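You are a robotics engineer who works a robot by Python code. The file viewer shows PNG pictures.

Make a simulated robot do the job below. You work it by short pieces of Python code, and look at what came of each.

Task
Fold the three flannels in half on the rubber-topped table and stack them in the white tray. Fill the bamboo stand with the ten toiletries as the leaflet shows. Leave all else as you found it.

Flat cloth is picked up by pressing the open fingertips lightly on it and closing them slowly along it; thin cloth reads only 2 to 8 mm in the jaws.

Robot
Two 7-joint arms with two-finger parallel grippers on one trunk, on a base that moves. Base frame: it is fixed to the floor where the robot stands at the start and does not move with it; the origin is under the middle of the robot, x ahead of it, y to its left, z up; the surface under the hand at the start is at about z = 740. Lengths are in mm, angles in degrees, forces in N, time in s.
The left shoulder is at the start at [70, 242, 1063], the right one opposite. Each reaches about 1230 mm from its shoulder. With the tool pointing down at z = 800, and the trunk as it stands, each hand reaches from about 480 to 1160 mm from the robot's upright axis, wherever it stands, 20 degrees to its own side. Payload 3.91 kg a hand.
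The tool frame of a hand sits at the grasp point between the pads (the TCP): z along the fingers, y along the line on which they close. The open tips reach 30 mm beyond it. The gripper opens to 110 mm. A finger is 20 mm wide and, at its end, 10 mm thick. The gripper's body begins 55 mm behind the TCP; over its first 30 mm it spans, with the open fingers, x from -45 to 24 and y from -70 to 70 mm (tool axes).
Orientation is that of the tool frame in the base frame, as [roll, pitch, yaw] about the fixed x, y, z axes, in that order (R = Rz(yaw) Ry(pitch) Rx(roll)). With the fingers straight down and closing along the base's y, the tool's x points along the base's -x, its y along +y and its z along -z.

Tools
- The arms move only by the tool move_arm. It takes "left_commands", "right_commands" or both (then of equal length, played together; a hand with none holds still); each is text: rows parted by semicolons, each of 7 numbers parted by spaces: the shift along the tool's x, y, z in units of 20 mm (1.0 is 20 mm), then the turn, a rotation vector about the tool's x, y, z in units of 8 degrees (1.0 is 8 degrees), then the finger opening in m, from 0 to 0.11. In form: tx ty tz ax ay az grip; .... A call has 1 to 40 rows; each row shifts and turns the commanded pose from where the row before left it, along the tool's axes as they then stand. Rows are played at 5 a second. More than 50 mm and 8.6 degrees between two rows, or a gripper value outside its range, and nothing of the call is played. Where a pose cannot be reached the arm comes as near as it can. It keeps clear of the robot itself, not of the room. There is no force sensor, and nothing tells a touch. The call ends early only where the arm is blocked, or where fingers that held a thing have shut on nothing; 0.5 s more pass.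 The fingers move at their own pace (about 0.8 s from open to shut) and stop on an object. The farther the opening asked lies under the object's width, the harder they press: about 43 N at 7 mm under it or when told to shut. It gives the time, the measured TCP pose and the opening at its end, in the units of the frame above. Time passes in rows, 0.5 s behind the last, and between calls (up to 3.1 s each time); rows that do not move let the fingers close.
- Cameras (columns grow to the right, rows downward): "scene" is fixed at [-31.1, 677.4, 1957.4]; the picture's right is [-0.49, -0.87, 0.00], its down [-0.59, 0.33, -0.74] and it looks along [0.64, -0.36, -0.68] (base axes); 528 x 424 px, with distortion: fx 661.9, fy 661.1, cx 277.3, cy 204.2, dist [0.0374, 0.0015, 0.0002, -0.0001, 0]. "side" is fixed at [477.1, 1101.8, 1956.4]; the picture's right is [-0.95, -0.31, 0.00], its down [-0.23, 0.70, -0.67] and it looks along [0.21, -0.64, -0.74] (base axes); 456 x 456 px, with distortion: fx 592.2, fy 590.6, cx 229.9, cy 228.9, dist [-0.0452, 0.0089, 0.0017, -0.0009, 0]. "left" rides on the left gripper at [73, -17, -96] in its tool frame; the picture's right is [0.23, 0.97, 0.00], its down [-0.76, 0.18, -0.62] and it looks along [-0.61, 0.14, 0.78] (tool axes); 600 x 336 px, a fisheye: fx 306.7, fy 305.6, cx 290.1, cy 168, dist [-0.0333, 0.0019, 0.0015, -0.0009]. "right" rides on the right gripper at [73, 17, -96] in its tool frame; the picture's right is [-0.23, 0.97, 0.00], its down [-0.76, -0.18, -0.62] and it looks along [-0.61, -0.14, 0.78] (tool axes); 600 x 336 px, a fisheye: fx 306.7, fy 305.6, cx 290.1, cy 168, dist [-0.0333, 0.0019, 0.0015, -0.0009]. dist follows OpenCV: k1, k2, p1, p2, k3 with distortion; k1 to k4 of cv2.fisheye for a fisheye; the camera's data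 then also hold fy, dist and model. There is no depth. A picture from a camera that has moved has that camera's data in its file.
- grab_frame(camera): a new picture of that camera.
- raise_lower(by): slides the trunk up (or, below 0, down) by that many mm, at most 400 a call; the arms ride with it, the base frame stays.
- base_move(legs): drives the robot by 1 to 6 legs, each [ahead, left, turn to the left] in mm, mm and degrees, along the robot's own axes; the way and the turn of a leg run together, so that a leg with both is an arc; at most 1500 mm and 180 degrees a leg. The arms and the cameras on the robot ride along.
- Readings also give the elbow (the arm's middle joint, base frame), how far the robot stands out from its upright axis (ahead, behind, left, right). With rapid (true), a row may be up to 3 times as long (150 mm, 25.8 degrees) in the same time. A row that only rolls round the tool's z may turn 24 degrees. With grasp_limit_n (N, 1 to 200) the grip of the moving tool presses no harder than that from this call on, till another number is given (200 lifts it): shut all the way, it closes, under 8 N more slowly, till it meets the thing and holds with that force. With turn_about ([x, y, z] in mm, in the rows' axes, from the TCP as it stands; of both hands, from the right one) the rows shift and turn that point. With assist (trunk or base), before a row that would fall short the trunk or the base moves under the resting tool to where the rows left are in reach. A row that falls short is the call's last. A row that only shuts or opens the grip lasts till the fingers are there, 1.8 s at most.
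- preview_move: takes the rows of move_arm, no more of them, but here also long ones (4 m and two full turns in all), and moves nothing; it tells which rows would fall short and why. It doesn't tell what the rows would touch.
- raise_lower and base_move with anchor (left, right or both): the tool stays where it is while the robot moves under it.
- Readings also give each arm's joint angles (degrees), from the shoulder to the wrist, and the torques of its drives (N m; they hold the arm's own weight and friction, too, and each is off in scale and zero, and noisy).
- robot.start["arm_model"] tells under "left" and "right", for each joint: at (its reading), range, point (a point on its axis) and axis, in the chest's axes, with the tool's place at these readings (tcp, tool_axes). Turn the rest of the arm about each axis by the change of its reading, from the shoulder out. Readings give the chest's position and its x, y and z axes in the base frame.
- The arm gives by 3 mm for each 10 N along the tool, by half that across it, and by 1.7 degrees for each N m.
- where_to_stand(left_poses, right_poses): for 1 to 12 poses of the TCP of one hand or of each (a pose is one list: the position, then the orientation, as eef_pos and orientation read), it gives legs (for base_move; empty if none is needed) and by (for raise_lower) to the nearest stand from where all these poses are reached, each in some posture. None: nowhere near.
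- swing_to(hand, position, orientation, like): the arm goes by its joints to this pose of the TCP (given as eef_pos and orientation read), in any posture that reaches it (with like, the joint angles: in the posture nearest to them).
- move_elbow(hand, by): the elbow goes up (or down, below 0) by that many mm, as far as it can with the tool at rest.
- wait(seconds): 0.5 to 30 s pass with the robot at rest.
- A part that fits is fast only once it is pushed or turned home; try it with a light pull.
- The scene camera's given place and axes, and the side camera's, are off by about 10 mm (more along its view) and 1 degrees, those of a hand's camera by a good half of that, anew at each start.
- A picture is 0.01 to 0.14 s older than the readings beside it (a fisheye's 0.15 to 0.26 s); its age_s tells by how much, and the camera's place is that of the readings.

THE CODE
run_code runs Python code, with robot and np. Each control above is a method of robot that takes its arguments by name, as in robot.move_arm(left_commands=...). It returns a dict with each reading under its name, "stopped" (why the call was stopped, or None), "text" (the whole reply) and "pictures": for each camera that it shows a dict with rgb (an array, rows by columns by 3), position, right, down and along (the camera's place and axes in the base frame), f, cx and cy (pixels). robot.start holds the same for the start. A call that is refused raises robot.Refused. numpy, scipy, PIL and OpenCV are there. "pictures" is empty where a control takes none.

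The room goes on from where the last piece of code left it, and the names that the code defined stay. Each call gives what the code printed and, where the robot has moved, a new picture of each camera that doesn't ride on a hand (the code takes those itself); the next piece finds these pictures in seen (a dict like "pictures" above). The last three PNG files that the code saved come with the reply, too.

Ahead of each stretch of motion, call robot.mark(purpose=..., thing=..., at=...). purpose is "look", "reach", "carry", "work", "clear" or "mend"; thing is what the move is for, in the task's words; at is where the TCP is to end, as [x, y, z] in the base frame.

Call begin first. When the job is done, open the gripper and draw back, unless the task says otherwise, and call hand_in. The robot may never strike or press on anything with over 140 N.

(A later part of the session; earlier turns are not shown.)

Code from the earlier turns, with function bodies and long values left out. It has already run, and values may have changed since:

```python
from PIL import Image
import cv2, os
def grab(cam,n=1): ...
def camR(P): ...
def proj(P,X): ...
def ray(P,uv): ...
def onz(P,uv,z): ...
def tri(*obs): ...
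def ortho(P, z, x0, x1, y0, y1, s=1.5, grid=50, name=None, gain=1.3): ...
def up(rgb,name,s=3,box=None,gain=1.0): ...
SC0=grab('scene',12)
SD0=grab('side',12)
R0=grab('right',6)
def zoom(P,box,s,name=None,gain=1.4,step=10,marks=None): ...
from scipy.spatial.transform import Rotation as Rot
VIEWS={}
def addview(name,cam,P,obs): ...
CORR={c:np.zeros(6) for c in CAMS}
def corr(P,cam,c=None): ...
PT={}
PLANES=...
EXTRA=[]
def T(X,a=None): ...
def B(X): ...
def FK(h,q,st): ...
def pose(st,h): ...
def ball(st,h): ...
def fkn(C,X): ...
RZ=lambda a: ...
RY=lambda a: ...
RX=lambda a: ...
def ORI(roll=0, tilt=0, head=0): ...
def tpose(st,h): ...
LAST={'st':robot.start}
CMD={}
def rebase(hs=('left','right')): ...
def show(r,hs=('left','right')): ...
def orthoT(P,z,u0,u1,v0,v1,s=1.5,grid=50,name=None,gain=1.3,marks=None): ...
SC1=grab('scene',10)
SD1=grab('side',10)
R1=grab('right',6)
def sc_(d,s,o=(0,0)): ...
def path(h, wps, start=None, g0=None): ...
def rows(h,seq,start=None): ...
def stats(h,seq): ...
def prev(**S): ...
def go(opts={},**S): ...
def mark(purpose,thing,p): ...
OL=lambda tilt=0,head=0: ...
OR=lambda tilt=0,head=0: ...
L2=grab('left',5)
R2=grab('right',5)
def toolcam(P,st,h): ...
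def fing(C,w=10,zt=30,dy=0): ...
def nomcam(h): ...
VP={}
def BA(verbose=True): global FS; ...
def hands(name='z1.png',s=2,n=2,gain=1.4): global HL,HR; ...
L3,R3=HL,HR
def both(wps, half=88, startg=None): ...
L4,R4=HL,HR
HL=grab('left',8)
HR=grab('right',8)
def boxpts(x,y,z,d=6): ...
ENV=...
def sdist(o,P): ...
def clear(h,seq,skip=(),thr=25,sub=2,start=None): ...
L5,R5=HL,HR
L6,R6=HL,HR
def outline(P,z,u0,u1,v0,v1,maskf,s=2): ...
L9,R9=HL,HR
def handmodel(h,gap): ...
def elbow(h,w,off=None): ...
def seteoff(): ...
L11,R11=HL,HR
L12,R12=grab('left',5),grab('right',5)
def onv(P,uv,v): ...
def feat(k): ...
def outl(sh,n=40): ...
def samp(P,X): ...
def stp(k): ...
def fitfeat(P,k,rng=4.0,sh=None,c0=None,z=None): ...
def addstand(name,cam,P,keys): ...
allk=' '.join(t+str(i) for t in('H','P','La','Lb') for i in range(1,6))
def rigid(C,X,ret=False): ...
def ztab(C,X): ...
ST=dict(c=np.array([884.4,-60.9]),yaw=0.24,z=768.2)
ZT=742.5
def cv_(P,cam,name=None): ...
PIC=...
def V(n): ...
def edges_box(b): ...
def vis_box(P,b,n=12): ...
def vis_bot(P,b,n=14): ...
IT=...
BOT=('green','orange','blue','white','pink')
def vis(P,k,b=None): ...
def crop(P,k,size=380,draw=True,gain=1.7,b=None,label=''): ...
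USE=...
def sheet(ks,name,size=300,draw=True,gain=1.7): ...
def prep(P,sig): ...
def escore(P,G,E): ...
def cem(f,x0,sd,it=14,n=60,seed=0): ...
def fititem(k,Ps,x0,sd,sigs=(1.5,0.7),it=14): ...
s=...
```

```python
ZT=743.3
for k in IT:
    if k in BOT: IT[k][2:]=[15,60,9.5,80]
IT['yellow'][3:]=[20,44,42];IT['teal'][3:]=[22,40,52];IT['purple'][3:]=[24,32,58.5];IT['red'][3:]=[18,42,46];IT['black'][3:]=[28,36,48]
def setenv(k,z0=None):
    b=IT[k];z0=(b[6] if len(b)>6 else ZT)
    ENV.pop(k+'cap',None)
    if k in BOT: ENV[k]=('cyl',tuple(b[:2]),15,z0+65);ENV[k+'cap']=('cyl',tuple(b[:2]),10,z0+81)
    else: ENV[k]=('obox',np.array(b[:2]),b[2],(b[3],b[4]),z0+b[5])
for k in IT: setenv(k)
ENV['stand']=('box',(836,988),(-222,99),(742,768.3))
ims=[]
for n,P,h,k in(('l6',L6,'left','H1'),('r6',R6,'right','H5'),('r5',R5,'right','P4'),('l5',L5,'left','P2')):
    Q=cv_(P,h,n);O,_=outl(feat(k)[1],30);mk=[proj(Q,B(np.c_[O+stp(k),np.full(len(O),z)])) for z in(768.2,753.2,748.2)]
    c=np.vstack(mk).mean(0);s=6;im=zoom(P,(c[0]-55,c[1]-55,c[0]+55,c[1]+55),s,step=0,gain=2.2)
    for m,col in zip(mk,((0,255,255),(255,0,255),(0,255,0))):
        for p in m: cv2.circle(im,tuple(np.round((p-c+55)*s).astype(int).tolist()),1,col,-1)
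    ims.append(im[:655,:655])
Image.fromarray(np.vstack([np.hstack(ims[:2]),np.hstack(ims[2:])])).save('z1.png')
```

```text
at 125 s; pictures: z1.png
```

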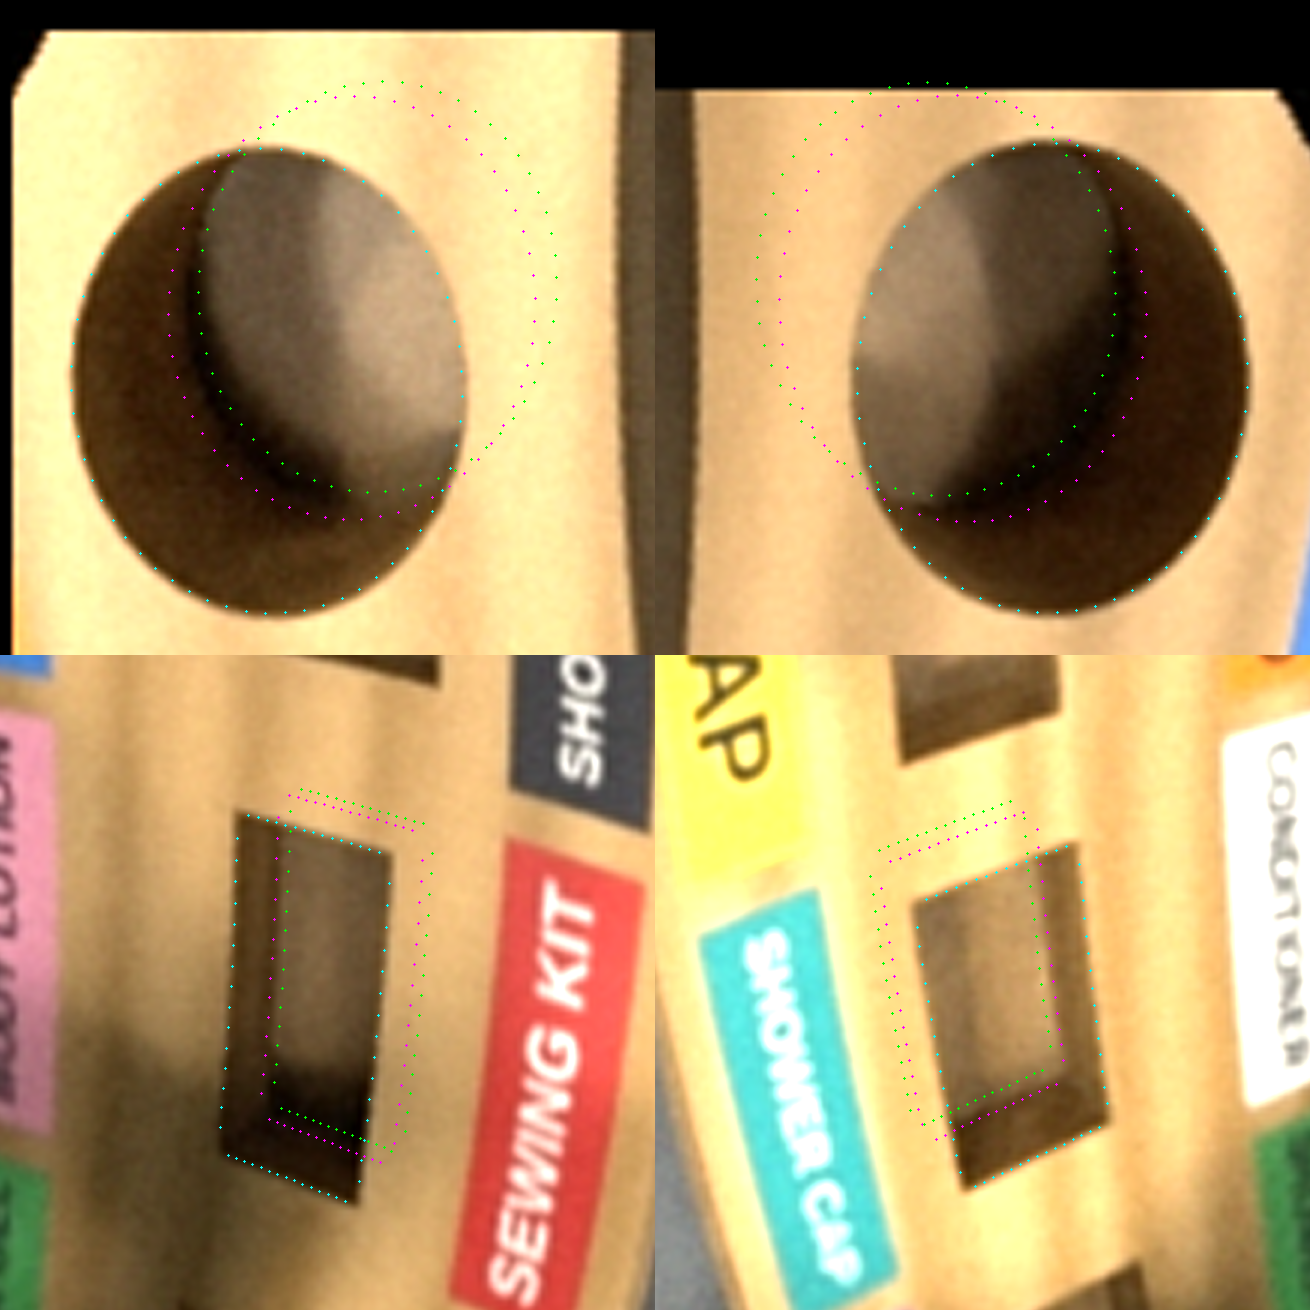

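```python
ENV['towel']=('box',(1130,1230),(420,900),(850,1300))
def hd(head,d,l=0,z=0): return RZ(head)@np.array([d,l,z],float)
ZG=801.5
seteoff()
gW=np.r_[IT['white'][:2],ZG];RW=ORI(0,35,-32)
gG=np.r_[IT['green'][:2],ZG];RG=ORI(0,14,-36)
sl=path('left',[((1015,35,872),ORI(-86,44,0),0.034,3),((950,110,885),ORI(-50,40,-10),0.044,6),((975,215,850),ORI(-8,36,-28),0.044,6),(gW+hd(-32,-55,7,22),RW,0.044,5),(gW+hd(-32,-18,1,10),RW,0.044,4),(gW,RW,0.044,4)])
sr=path('right',[((1012,-150,872),ORI(88,44,0),0.034,3),((890,-165,895),ORI(62,32,-4),0.044,6),((730,-190,895),ORI(28,18,-18),0.048,6),(gG+hd(-36,-12,0,66),ORI(4,14,-34),0.048,6),(gG+hd(-36,-4,0,20),RG,0.048,4),(gG,RG,0.048,3)])
clear('left',sl,thr=30);clear('right',sr,thr=30);prev(left=sl,right=sr);
```

```text
eoff {'left': np.float64(28.975878004968763), 'right': np.float64(-5.2256435930185035)}
left wrist dist 687..850 finger-white 4@22; finger-red 6@20; body-bluecap 8@27; finger-blue 9@19; finger-whitecap 9@22; finger-trayL 9@27; finger-bluecap 13@18; finger-trayF 17@1; body-blue 24@27; finger-table 28@27
right wrist dist 400..758 finger-green 9@23; finger-greencap 14@22; finger-trayF 17@1; body-orangecap 25@27; finger-table 27@27
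left: 28 rows, max 24.5 mm 5.0 deg
right: 28 rows, max 28.6 mm 8.2 deg
every row is in reach
at 125 s; pictures: scene, side
```

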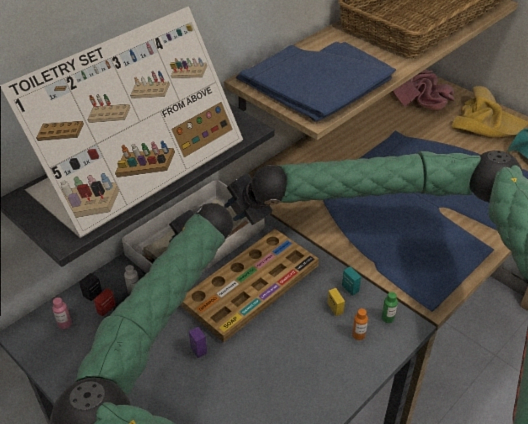

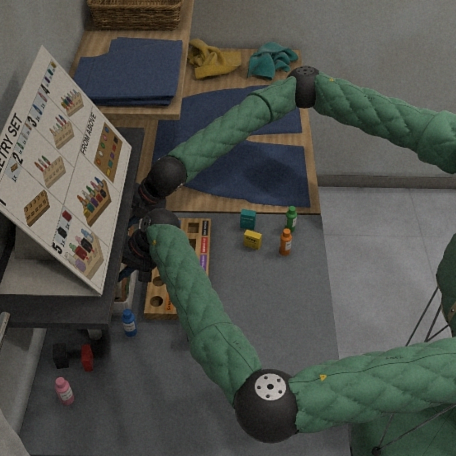

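```python
sl=path('left',[((1015,35,872),ORI(-86,44,0),0.034,3),((950,110,888),ORI(-50,40,-10),0.044,6),((985,205,860),ORI(-8,37,-28),0.044,6),(gW+hd(-32,-48,2,33),RW,0.044,6)])
sr=path('right',[((1012,-150,872),ORI(88,44,0),0.034,3),((890,-165,895),ORI(62,32,-4),0.044,6),((730,-190,895),ORI(30,18,-18),0.048,6),(gG+hd(-36,-10,0,55),ORI(0,14,-36),0.048,6)])
sl2=path('left',[(gW+hd(-32,-17,0,14),RW,0.044,4),(gW,RW,0.044,4)],start=sl[-1][:2],g0=0.044)
clear('left',sl+sl2,thr=30);clear('right',sr,thr=30);print(stats('right',sr))
sr=path('right',[((1012,-150,872),ORI(88,44,0),0.034,3),((890,-165,895),ORI(58,32,-6),0.044,6),((730,-190,895),ORI(26,20,-21),0.048,6),(gG+hd(-36,-10,0,55),ORI(0,14,-36),0.048,6)]);print(stats('right',sr))
mark('reach','white conditioner bottle and green shower gel bottle',gW)
r=go(left=sl,right=sr)
hands(n=4,gain=1.7)
```

```text
left wrist dist 688..850 finger-white 7@23; body-bluecap 8@28; finger-trayL 9@28; finger-bluecap 10@20; finger-blue 11@19; finger-whitecap 12@23; finger-red 14@22; finger-trayF 17@1; body-blue 24@28; ball-shelf 25@20; forearm-shelf 26@21; finger-table 28@28
right wrist dist 403..758 finger-greencap 11@20; finger-trayF 17@1; finger-green 21@20
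right: 21 rows, max 28.7 mm 8.0 deg
right: 21 rows, max 28.7 mm 7.9 deg
t 130.1 stopped None
left [1058.55  174.28  835.3 ] gap 43.9 err [-0.4   0.22  0.8 ] rot [ 0.47 -0.18 -0.26] 
   q [76.4, 33.5, -77.4, 88.4, 64.3, -62.0, 23.9] elbow [630.46 610.85 967.  ] 
   tq [50.09, 2.43, 20.56, 1.35, -0.36, 0.53, 0.01]
right [ 608.99 -206.22  855.7 ] gap 48.4 err [-0.89  0.55 -0.8 ] rot [ 0.  -0.  -0.2] 
   q [69.7, 70.3, -71.6, 143.7, 71.4, -99.1, 106.5] elbow [ 373.2  -639.14 1005.  ] 
   tq [26.29, 8.37, 13.86, -2.36, 0.08, -0.07, -0.5]
at 130 s; pictures: scene, side, z1.png
```

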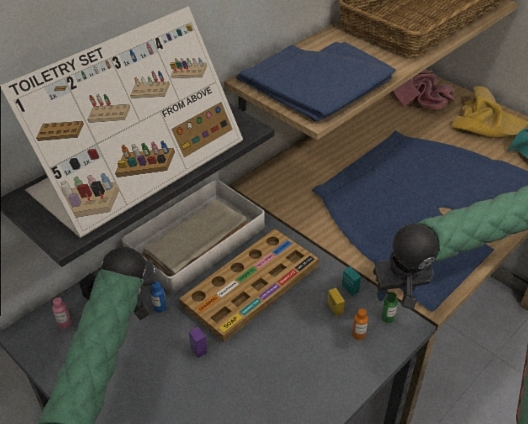

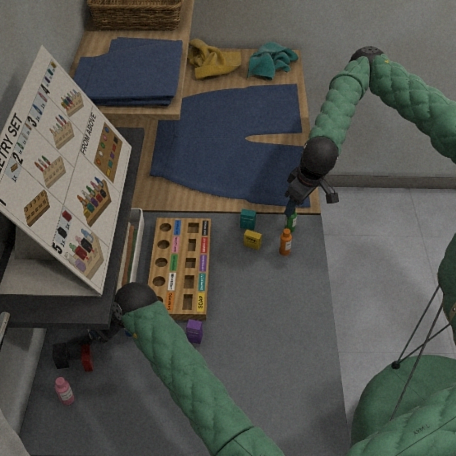

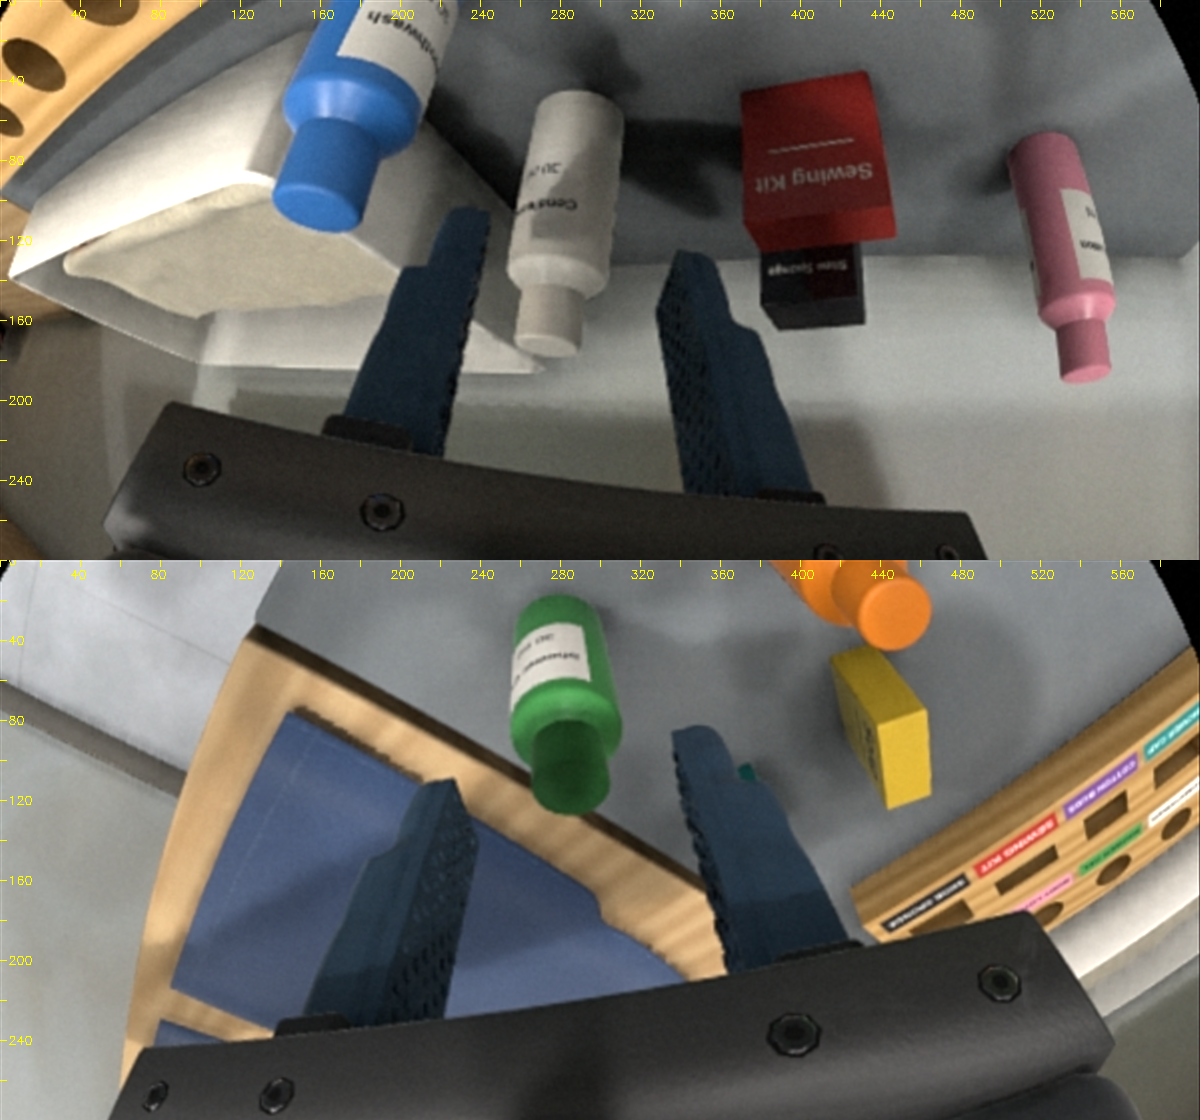

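```python
def refit(k,P,h,sd=None,store=True,name=None):
    Q=corr(P,h);sd=sd or ([1.5,1.5,0,0,0,0] if k in BOT else [1.5,1.5,2,0,0,0])
    x,s=fititem(k,[Q],IT[k][:6],sd,sigs=(1.2,0.7),it=10);print(k,'was',np.array(IT[k][:3]),'now',x[:3],round(s,3))
    if store: IT[k]=list(x);setenv(k)
    return crop(Q,k,480,b=x,gain=1.7*(2 if k=='black' else 1))
L15,R15=HL,HR
ims=[refit('white',HL,'left'),refit('green',HR,'right'),refit('red',HL,'left',store=False),refit('pink',HL,'left',store=False),refit('yellow',HR,'right',store=False),refit('blue',HL,'left',store=False)]
Image.fromarray(np.vstack([np.hstack(ims[:3]),np.hstack(ims[3:])])).save('z1.png')
```

```text
white was [1098.6   146.93   15.  ] now [1096.58  149.     15.  ] 0.377
green was [ 617.97 -212.65   15.  ] now [ 617.31 -211.28   15.  ] 0.379
red was [1101.52  223.41    9.47] now [1099.74  225.21    9.08] 0.506
pink was [1133.28  314.14   15.  ] now [1131.11  314.82   15.  ] 0.357
yellow was [ 722.84 -150.15   68.8 ] now [ 722.41 -148.71   68.87] 0.469
blue was [1016.71  135.25   15.  ] now [1015.4   137.11   15.  ] 0.318
at 130 s; pictures: z1.png
```

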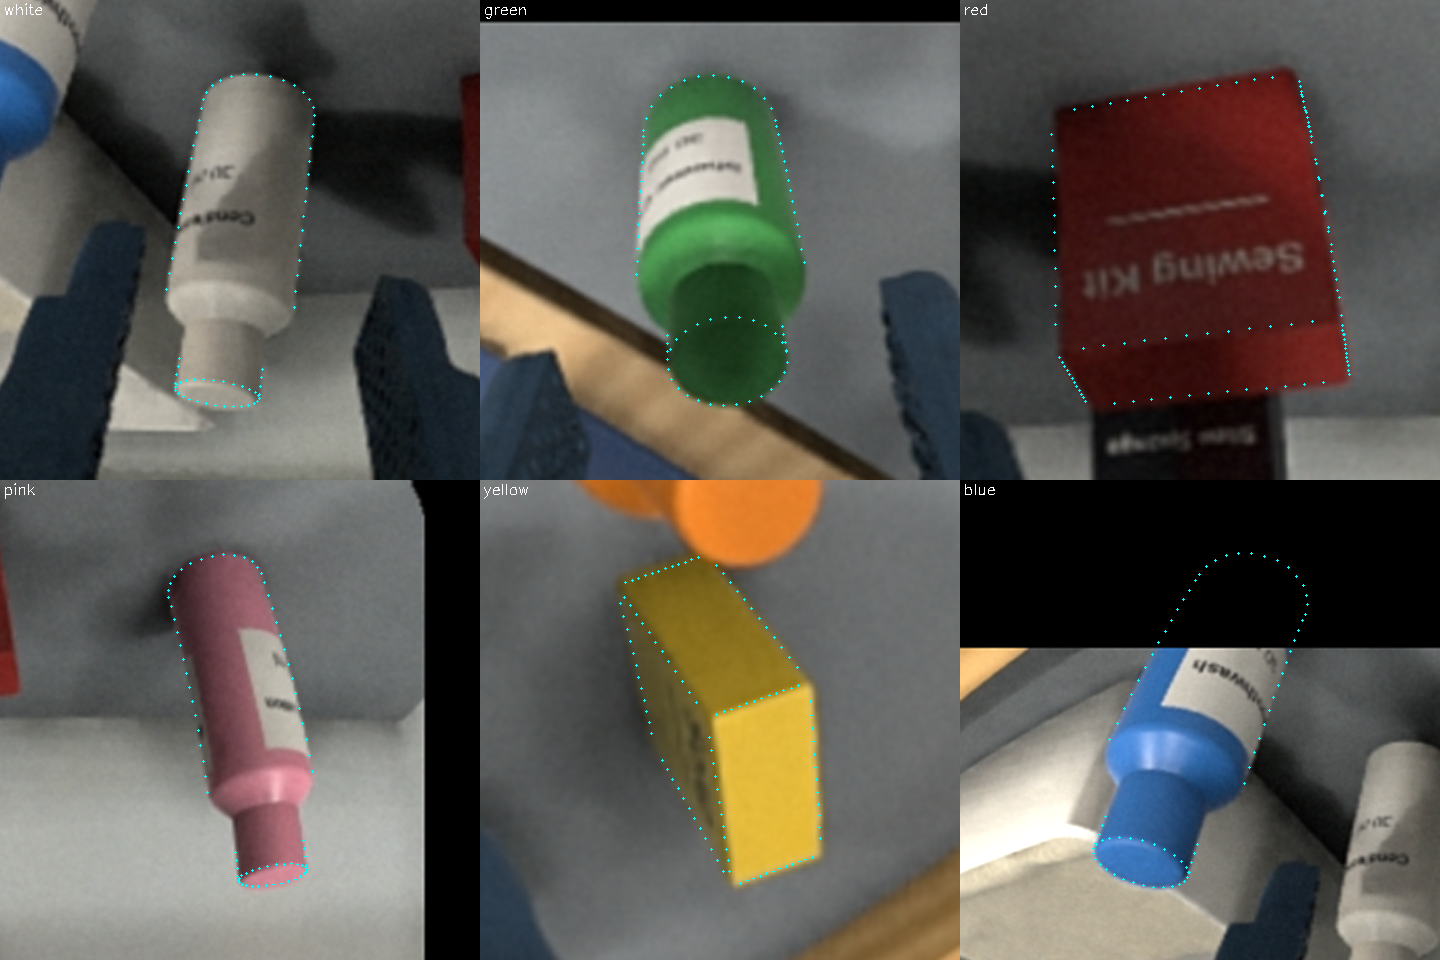

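```python
PIC.update(l15=(L15,'left'),r15=(R15,'right'),l3=(L3,'left'),r3=(R3,'right'),r4=(R4,'right'))
# stand as a box
def fitgen(visf,Ps,x0,sd,sigs=(1.0,0.6),it=14):
    x=np.array(x0,float);sd=np.array(sd,float)
    for j,sg in enumerate(sigs):
        Gs=[prep(P,sg) for P in Ps]
        x,s=cem(lambda b:sum(escore(P,G,visf(P,b)) for P,G in zip(Ps,Gs)),x,sd*(1 if j==0 else 0.4),it=it)
    return x,s/len(Ps)
sb=lambda P,b:vis_box(P,[b[0],b[1],0.24,b[2],b[3],b[4]-b[5],b[5]],n=30)
for names in('l2 l3 l4','r1 r2 r4','l2 l3 l4 r1 r2 r4 r0'):
    x,s=fitgen(sb,[V(n) for n in names.split()],[912,-61,150,320,768.2,742.5],[.7,.7,1,1,.5,1]);print(names,x,s)
Image.fromarray(np.hstack([zoom(L2,(420,140,600,330),4.5,marks=proj(V('l2'),B(np.vstack(sb(V('l2'),x))))[::3],gain=2),zoom(R1,(230,50,410,240),4.5,marks=proj(V('r1'),B(np.vstack(sb(V('r1'),x))))[::3],gain=1.6)])).save('z1.png')
for k,names in(('white','l4 r12 l15'),('pink','l9 r9 l12 r12 l15'),('green','r0 r1 r15'),('blue','l4 r12 r9 l15')):
    x,s=fitgen(lambda P,b:vis_bot(P,[b[0],b[1],b[2],60,9.5,b[3]-b[4],b[4]]),[V(n) for n in names.split()],IT[k][:2]+[15,823.3,742.5],[1.5,1.5,.2,1,1]);print(k,x,s)
for k,names in(('red','l12 r12 r11 l15 sd'),('yellow','r0 r1 r15'),('purple','r1 l2 l4 l3 r9'),('teal','r0 r1'),('black','l12 r12 l15 sd')):
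    b=IT[k];x,s=fitgen(lambda P,b:vis_box(P,[b[0],b[1],b[2],b[3],b[4],b[5]-b[6],b[6]]),[V(n) for n in names.split()],b[:5]+[743.3+b[5],742.5],[1,1,1.5,.3,.3,1,1]);print(k,x,s)
```

```text
l2 l3 l4 [913.18 -60.03 150.29 318.44 767.44 741.48] 0.2684770005935895
r1 r2 r4 [912.58 -60.04 151.21 318.92 768.22 743.23] 0.273189278259614
l2 l3 l4 r1 r2 r4 r0 [913.12 -60.58 151.02 319.94 767.64 742.35] 0.28110559775613375
white [1100.14  147.11   15.41  822.51  740.67] 0.38496800692974104
pink [1132.11  314.79   14.9   823.5   742.42] 0.34882887841424426
green [ 618.25 -212.45   14.92  822.29  741.14] 0.3677060642661001
blue [1016.84  135.43   15.27  822.54  742.68] 0.42467978246958943
red [1101.85  224.52    9.94   17.87   42.68  789.01  740.71] 0.4780888264602547
yellow [ 722.68 -149.46   68.8    19.48   44.07  785.56  741.99] 0.4777164771673441
purple [861.41 150.56  76.75  23.8   31.81 801.5  739.98] 0.3453234523547869
teal [ 735.07 -220.69   79.85   21.4    39.3   795.72  743.17] 0.49199416271323204
black [1161.67  221.17    9.75   27.75   35.31  790.88  742.61] 0.43818017486866084
at 130 s; pictures: z1.png
```

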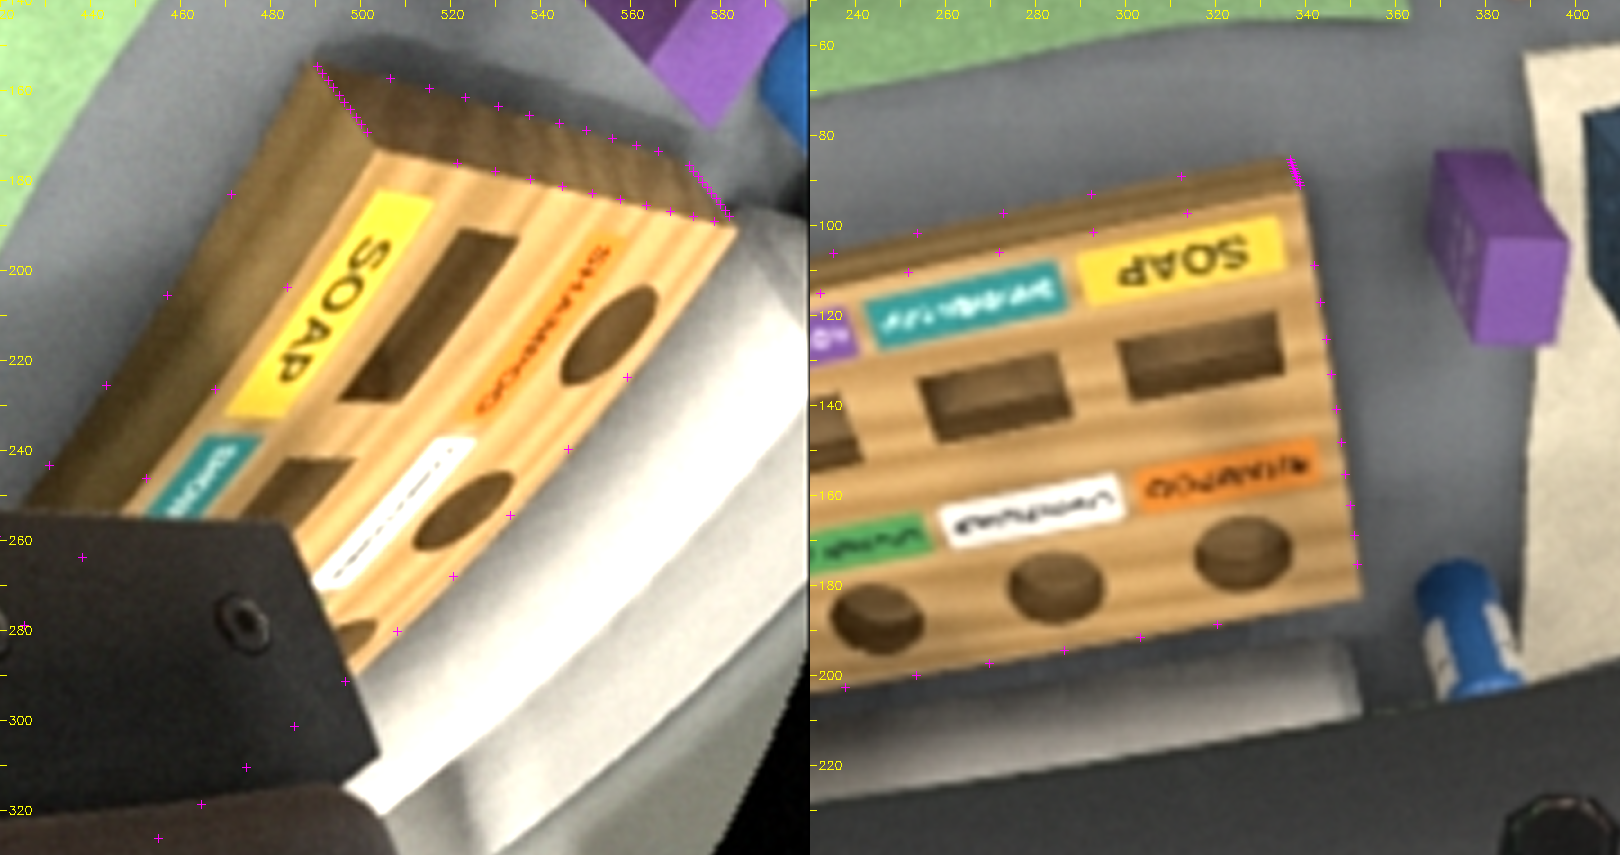

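```python
ZT=742.0;ST['z']=768.1
for k in BOT: IT[k][5]=81
IT['white'][:2]=[1099.0,147.5];IT['green'][:2]=[618.1,-212.2];IT['pink'][:2]=[1132.5,314.6];IT['blue'][:2]=[1016.9,135.4]
IT['yellow']=[722.7,-149.6,68.8,20,44,43.6];IT['teal']=[735.1,-220.6,80,22,40,53.7];IT['purple']=[861,150.6,77.5,24,32,59.7];IT['red']=[1101.7,224.3,9.7,18,42,47.2];IT['black']=[1161.7,221,9.6,28,36,48.9]
for k in IT: setenv(k)
ZG=800.0
def err(h): return tpose(LAST['st'],h)[0]-CMD[h][0]
gW=np.r_[IT['white'][:2],ZG];gG=np.r_[IT['green'][:2],ZG]
sl=path('left',[(gW+hd(-32,-17,0,14),RW,0.044,4),(gW,RW,0.044,4)])
sr=path('right',[(gG+hd(-36,-4,0,20),RG,0.048,4),(gG,RG,0.048,4)])
clear('left',sl,thr=15);clear('right',sr,thr=15)
r=go(left=sl,right=sr)
hands(n=4,gain=1.7);L16,R16=HL,HR
Image.fromarray(np.hstack([refit('white',HL,'left',store=False),refit('green',HR,'right',store=False)])).save('z2.png')
```

```text
left wrist dist 811..854 finger-white 7@2; body-bluecap 8@7; finger-trayL 10@7; finger-bluecap 12@0; finger-whitecap 12@2; finger-red 14@1
right wrist dist 407..422 finger-green 9@1; finger-greencap 14@0
t 132.3 stopped None
left [1099.04  147.85  800.3 ] gap 43.9 err [0.04 0.35 0.3 ] rot [ 0.54 -0.22 -0.3 ] 
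   q [75.5, 28.3, -77.5, 80.1, 63.9, -59.8, 20.8] elbow [650.4  566.18 947.  ] 
   tq [53.34, 2.43, 19.96, 2.61, -0.28, 0.48, 0.07]
right [ 617.26 -211.33  799.6 ] gap 48.4 err [-0.84  0.87 -0.4 ] rot [ 0.08 -0.06 -0.18] 
   q [65.2, 70.4, -74.1, 142.0, 65.0, -95.4, 105.5] elbow [ 366.97 -639.35  982.  ] 
   tq [26.19, 11.1, 14.33, -0.65, 0.08, 0.02, -0.61]
white was [1099.   147.5   15. ] now [1098.18  147.68   15.  ] 0.393
green was [ 618.1 -212.2   15. ] now [ 618.16 -212.28   15.  ] 0.408
at 132 s; pictures: scene, side, z1.png, z2.png
```

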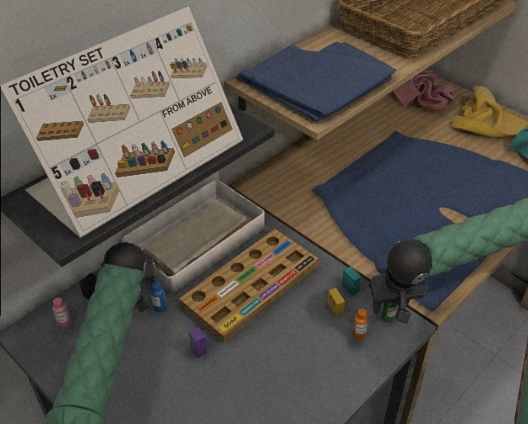

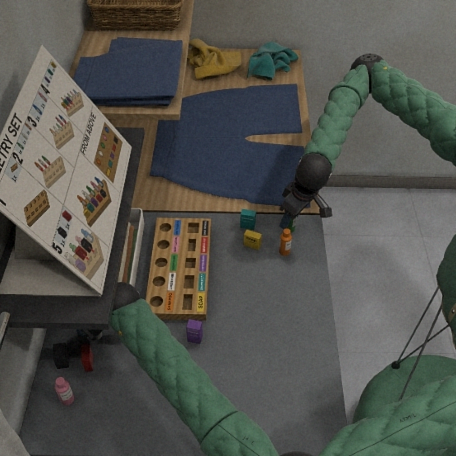

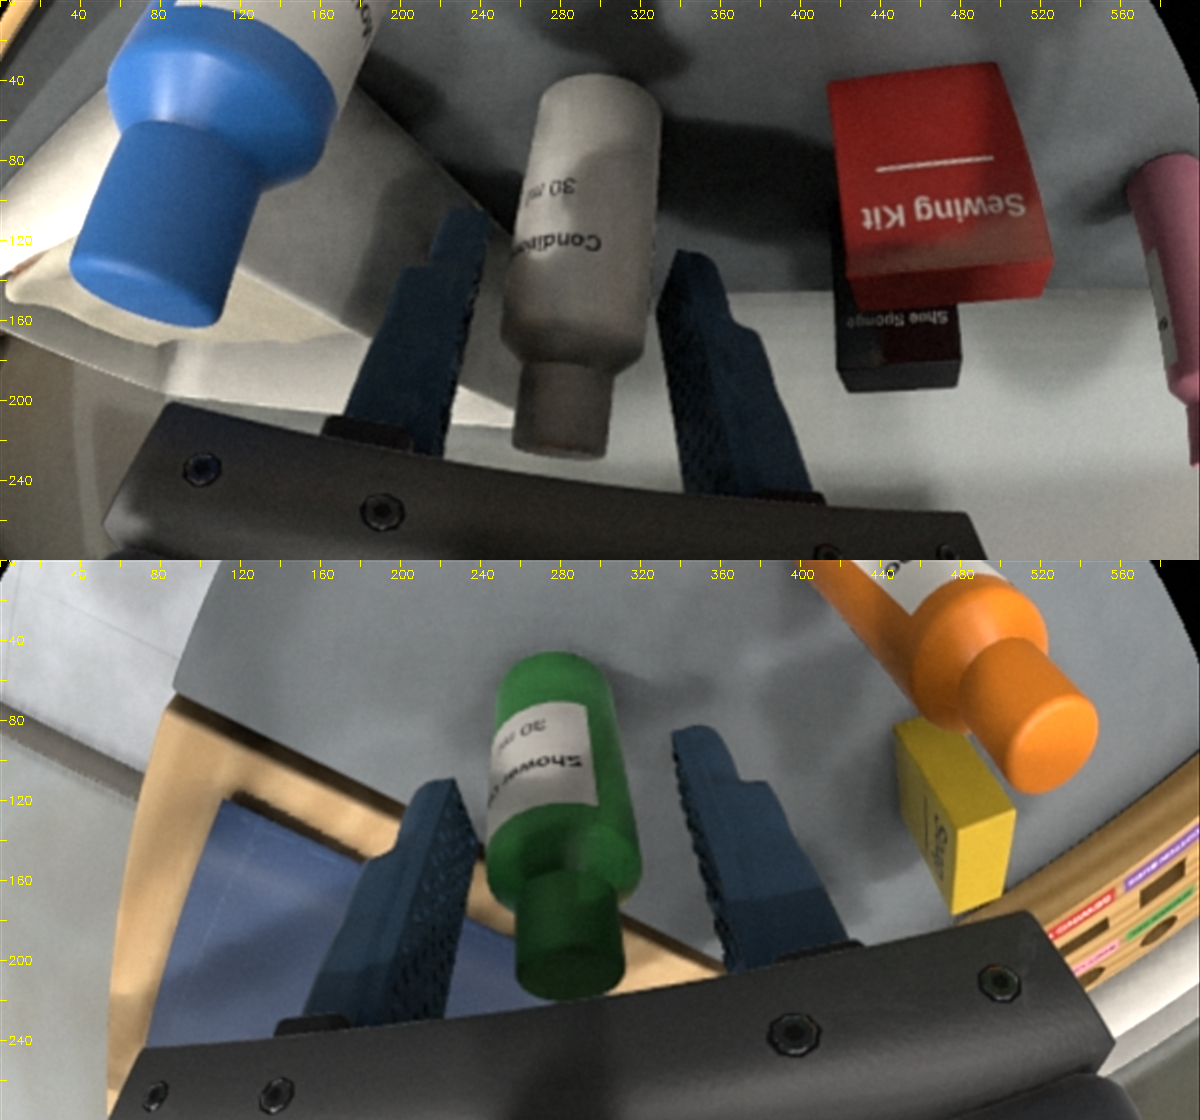

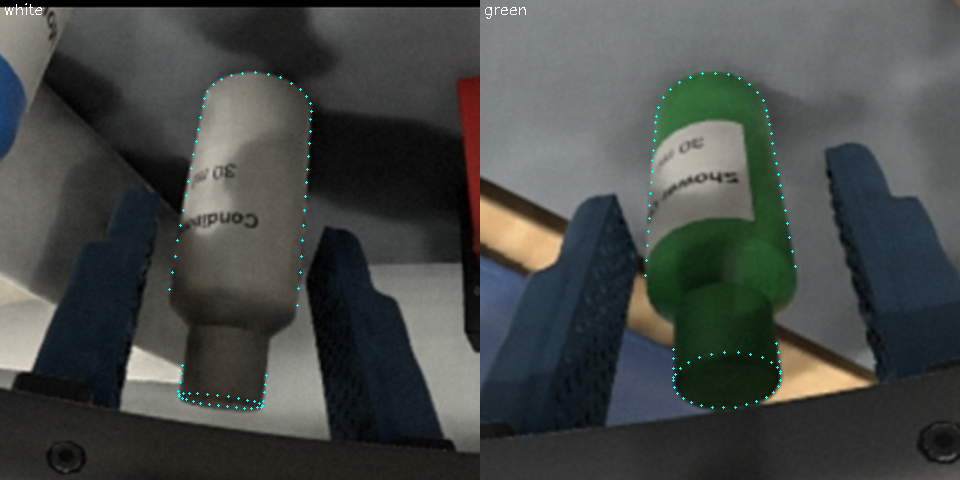

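```python
r=go({'grasp_limit_n':8},left=path('left',[(None,None,0.0,1)]),right=path('right',[(None,None,0.0,1)]))
hands(n=5,gain=1.7);L17,R17=HL,HR;ST17=r
Image.fromarray(np.hstack([refit('white',HL,'left',store=False),refit('green',HR,'right',store=False)])).save('z2.png')
```

```text
t 134.7 stopped None
left [1098.09  147.83  800.8 ] gap 29.2 err [-0.91  0.33  0.8 ] rot [ 0.18  0.13 -0.24] 
   q [75.3, 28.4, -77.2, 80.1, 64.3, -59.8, 20.7] elbow [649.73 567.42 946.  ] 
   tq [53.26, 2.63, 20.23, 2.9, -0.28, 0.49, 0.06]
right [ 617.62 -211.54  799.7 ] gap 29.2 err [-0.48  0.66 -0.3 ] rot [ 0.2   0.1  -0.18] 
   q [65.2, 70.4, -74.0, 141.8, 65.3, -95.4, 105.3] elbow [ 366.97 -639.35  982.  ] 
   tq [25.41, 10.63, 13.88, -1.45, -0.32, -0.08, -0.41]
white was [1099.   147.5   15. ] now [1097.71  148.45   15.  ] 0.439
green was [ 618.1 -212.2   15. ] now [ 618.72 -211.34   15.  ] 0.44
at 135 s; pictures: scene, side, z1.png, z2.png
```

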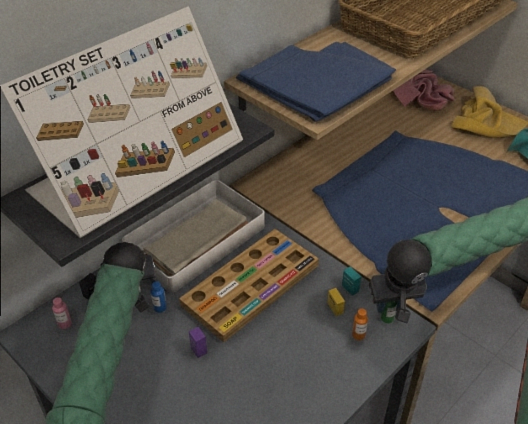

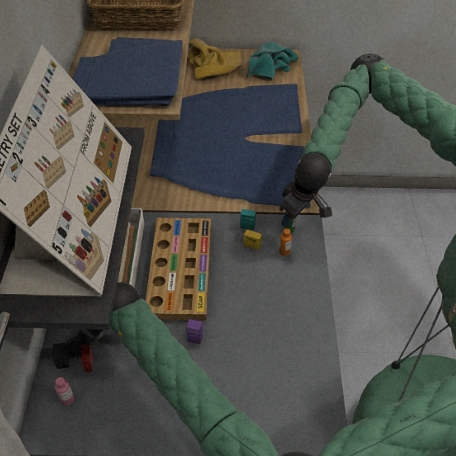

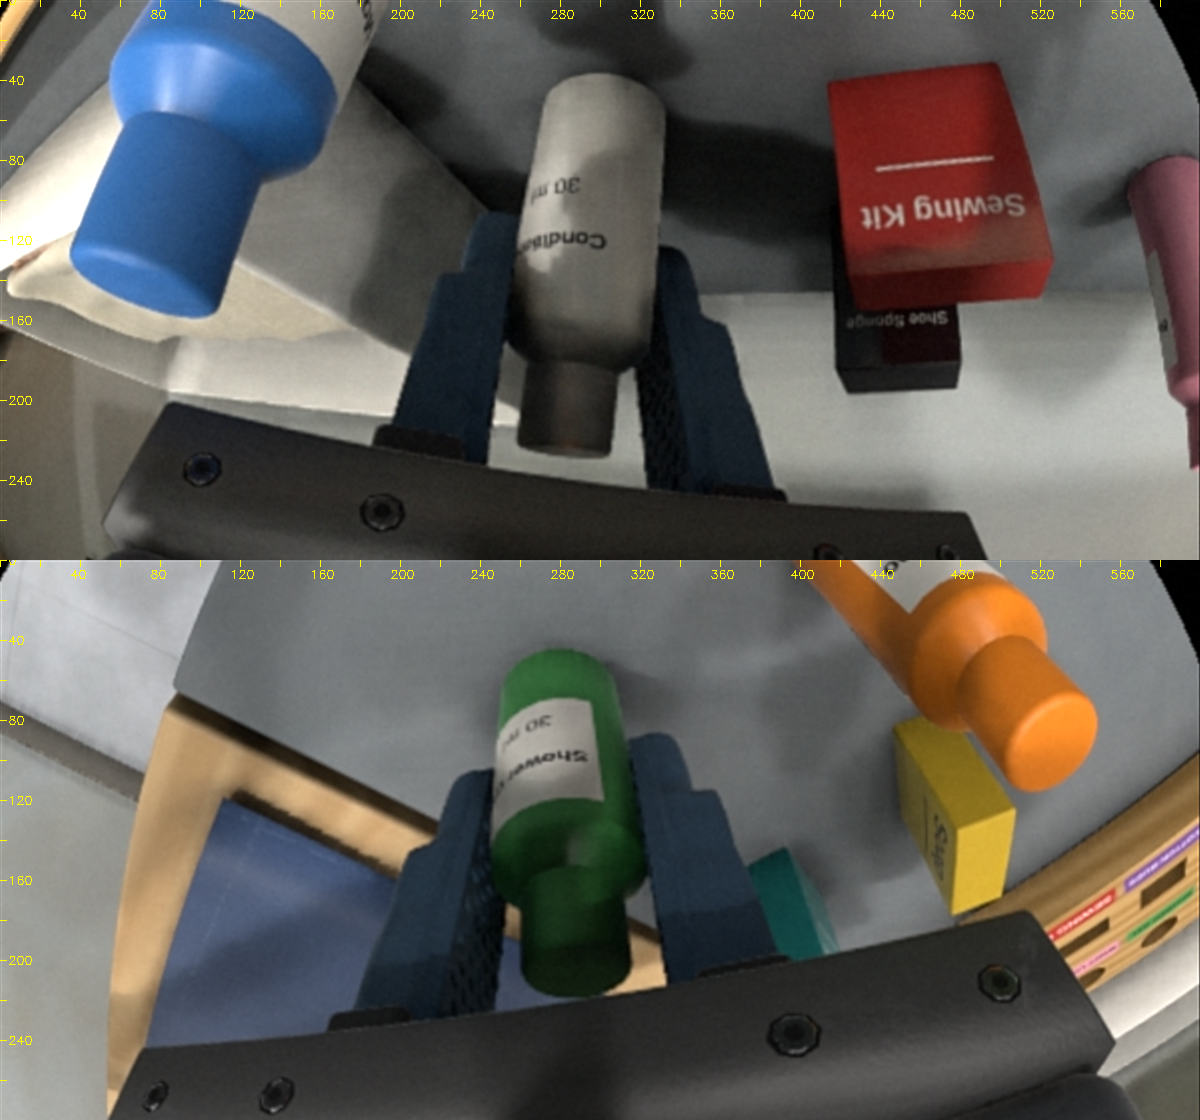

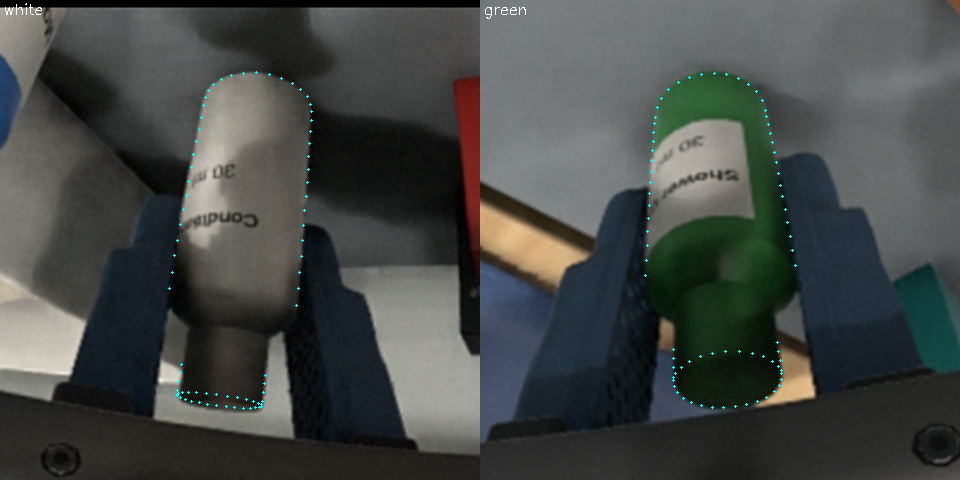

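```python
HELD={}
def hold(h,k,b,stt):
    # item pose (upright on the table) -> tool frame
    p,R=tpose(stt,h);c=np.r_[b[:2],ZT];Ri=RZ(0 if k in BOT else b[2])
    if k in BOT:
        a=np.linspace(0,2*np.pi,24,endpoint=False);P=np.vstack([np.c_[r_*np.cos(a),r_*np.sin(a),np.full(24,z)] for r_,z in[(15,z) for z in range(0,64,7)]+[(10,72),(10,81),(7,0)]])
    else: P=boxpts((-b[3]/2,b[3]/2),(-b[4]/2,b[4]/2),(0,b[5]),5)
    HELD[h]=dict(k=k,c=R.T@(c-p),R=R.T@Ri,pts=(P@Ri.T+c-p)@R,b=list(b))
    ENV.pop(k,None);ENV.pop(k+'cap',None)
    print(h,'holds',k,'offset',c-p)
_hm=handmodel
def handmodel(h,gap):
    if h in HELD:
        H=HELD[h];gap=max(gap,2*abs(H['pts'][:,1]-H['c'][1]).max());M=_hm(h,gap);M['item']=(H['pts'],0);return M
    return _hm(h,gap)
def tcpfor(h,c,R): return np.array(c,float)-R@HELD[h]['c']
hold('left','white',[1097.9,148.3,15,60,9.5,81],ST17);hold('right','green',[618.6,-211.4,15,60,9.5,81],ST17)
seteoff()
H2=stp('H2');print(H2)
RW2=ORI(0,35,-28)
w=lambda c,R,n:(tcpfor('left',c,R),R,0.0,n)
sl=path('left',[w((1096,149.5,752),RW,2),w((1060,176,768),RW,4),w((1005,196,780),RW,4),w((955,165,790),RW,4),w((950,70,792),RW2,5),w((H2[0]-1,H2[1]+6,784),RW2,4),w((H2[0],H2[1],772),RW2,3)])
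clear('left',sl,thr=25);prev(left=sl);
```

```text
left holds white offset [ -0.19   0.47 -58.8 ]
right holds green offset [  0.98   0.14 -57.7 ]
eoff {'left': np.float64(-59.512819158260754), 'right': np.float64(-38.166560182337435)}
[960.14   1.42]
left wrist dist 704..852 item-table 1@0; item-stand 4@25; body-bluecap 11@0; finger-blue 12@8; finger-bluecap 14@9; finger-trayL 16@0; finger-red 17@5
left: 26 rows, max 21.5 mm 0.8 deg
every row is in reach
at 135 s; pictures: scene, side
```

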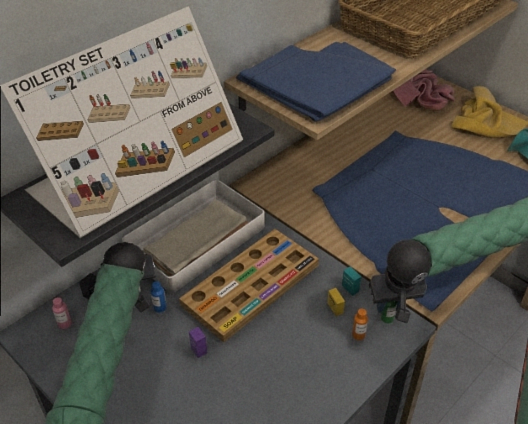

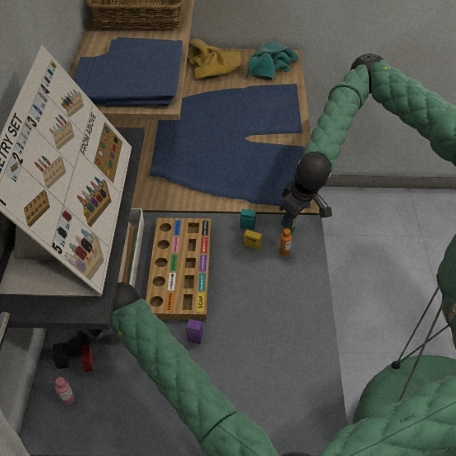

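```python
RW2=RW
sl=path('left',[w((1096,150,752),RW,2),w((1060,179,768),RW,4),w((1005,201,780),RW,4),w((953,165,790),RW,4),w((950,70,792),RW2,5),w((H2[0]-1,H2[1]+6,784),RW2,4),w((H2[0],H2[1],772),RW2,3)])
mark('carry','white conditioner bottle',(H2[0],H2[1],809))
r=go(left=sl)
def posed_vis(P,k,b,c,Ri):
    # visible edges of an item whose base centre is c and axes are Ri
    Q=dict(P);Q['position']=B(Ri.T@(T(P['position'])-c))
    E=vis_bot(Q,[0,0,b[2],b[3],b[4],b[5],0]) if k in BOT else vis_box(Q,[0,0,0,b[3],b[4],b[5],0])
    return [e@Ri.T+c for e in E]
def hover(h,key,keys,n=6,name='z1.png',free=True):
    global HP
    P=grab(h,n);HP=P;Q=corr(P,h);H=HELD[h];k=H['k'];b=H['b'];p,R=tpose(LAST['st'],h);c0=p+R@H['c'];R0=R@H['R']
    hv=R[:,1].copy()
    def mk(x): return c0+np.r_[x[:2],0],Rot.from_rotvec(np.radians(x[2:5])).as_matrix()@R0
    x,s=fitgen(lambda P_,x:posed_vis(P_,k,b,*mk(x)),[Q],np.zeros(5),[.7,.7,.5,.5,0 if k in BOT else .7] if free else [.7,.7,0,0,0],sigs=(0.9,0.6),it=12)
    c,Ri=mk(x)
    print('item base',c,'fit change',x,'lean',np.degrees(Ri[:2,2]),'yaw',np.degrees(np.arctan2(Ri[1,0],Ri[0,0])).round(2))
    D=[]
    for kk in keys.split():
        cc,s=fitfeat(Q,kk,rng=3);D.append(cc-stp(kk));print(' ',kk,D[-1],round(s,2),end='')
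    d=np.median(D,0);tgt=stp(key)+d;print('\n stand shift',d,'=> move by',tgt-c[:2])
    O,_=outl(feat(key)[1],30);m1=proj(Q,B(np.c_[O+tgt,np.full(len(O),ST['z'])]));m2=proj(Q,B(np.vstack(posed_vis(Q,k,b,c,Ri))))
    cc=m1.mean(0);s=8;hw=80 if k not in BOT else 60;im=zoom(P,(cc[0]-hw,cc[1]-50,cc[0]+hw,cc[1]+60),s,step=0,gain=1.7)
    raw=im.copy()
    for m,col in((m1,(0,255,255)),(m2,(255,0,255))):
        for q in m: cv2.circle(im,tuple(np.round((q-cc+[hw,50])*s).astype(int).tolist()),2,col,-1)
    Image.fromarray(im).save(name);zoom(P,(0,0,600,280),2.2,'z0.png',step=20,gain=1.6)
    return tgt-c[:2],c,Ri
dW,c,Ri=hover('left','H2','H1 H3 H4 La2 La3')
```

```text
t 140.3 stopped None
left [958.89   0.57 831.  ] gap 29.2 err [-1.31 -0.55  0.2 ] rot [ 0.12  0.04 -0.24] 
   q [76.2, 23.3, -79.6, 96.7, 54.6, -69.3, 42.6] elbow [668.43 522.09 948.  ] 
   tq [50.0, -0.04, 20.67, 1.97, -0.5, 0.39, -0.02]
item base [957.6    1.06 772.2 ] fit change [-1.18  0.07 -0.19  0.66  0.  ] lean [0.57 0.25] yaw -0.0
  H1 [-1.7 -0.2] 1.08  H3 [-1.4  1.4] 1.03  H4 [-1.2  2. ] 0.9  La2 [-1.4  0.3] 0.71  La3 [-1.6  0.9] 0.69
 stand shift [-1.4  0.9] => move by [1.14 1.26]
at 140 s; pictures: scene, side, z1.png, z0.png
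```

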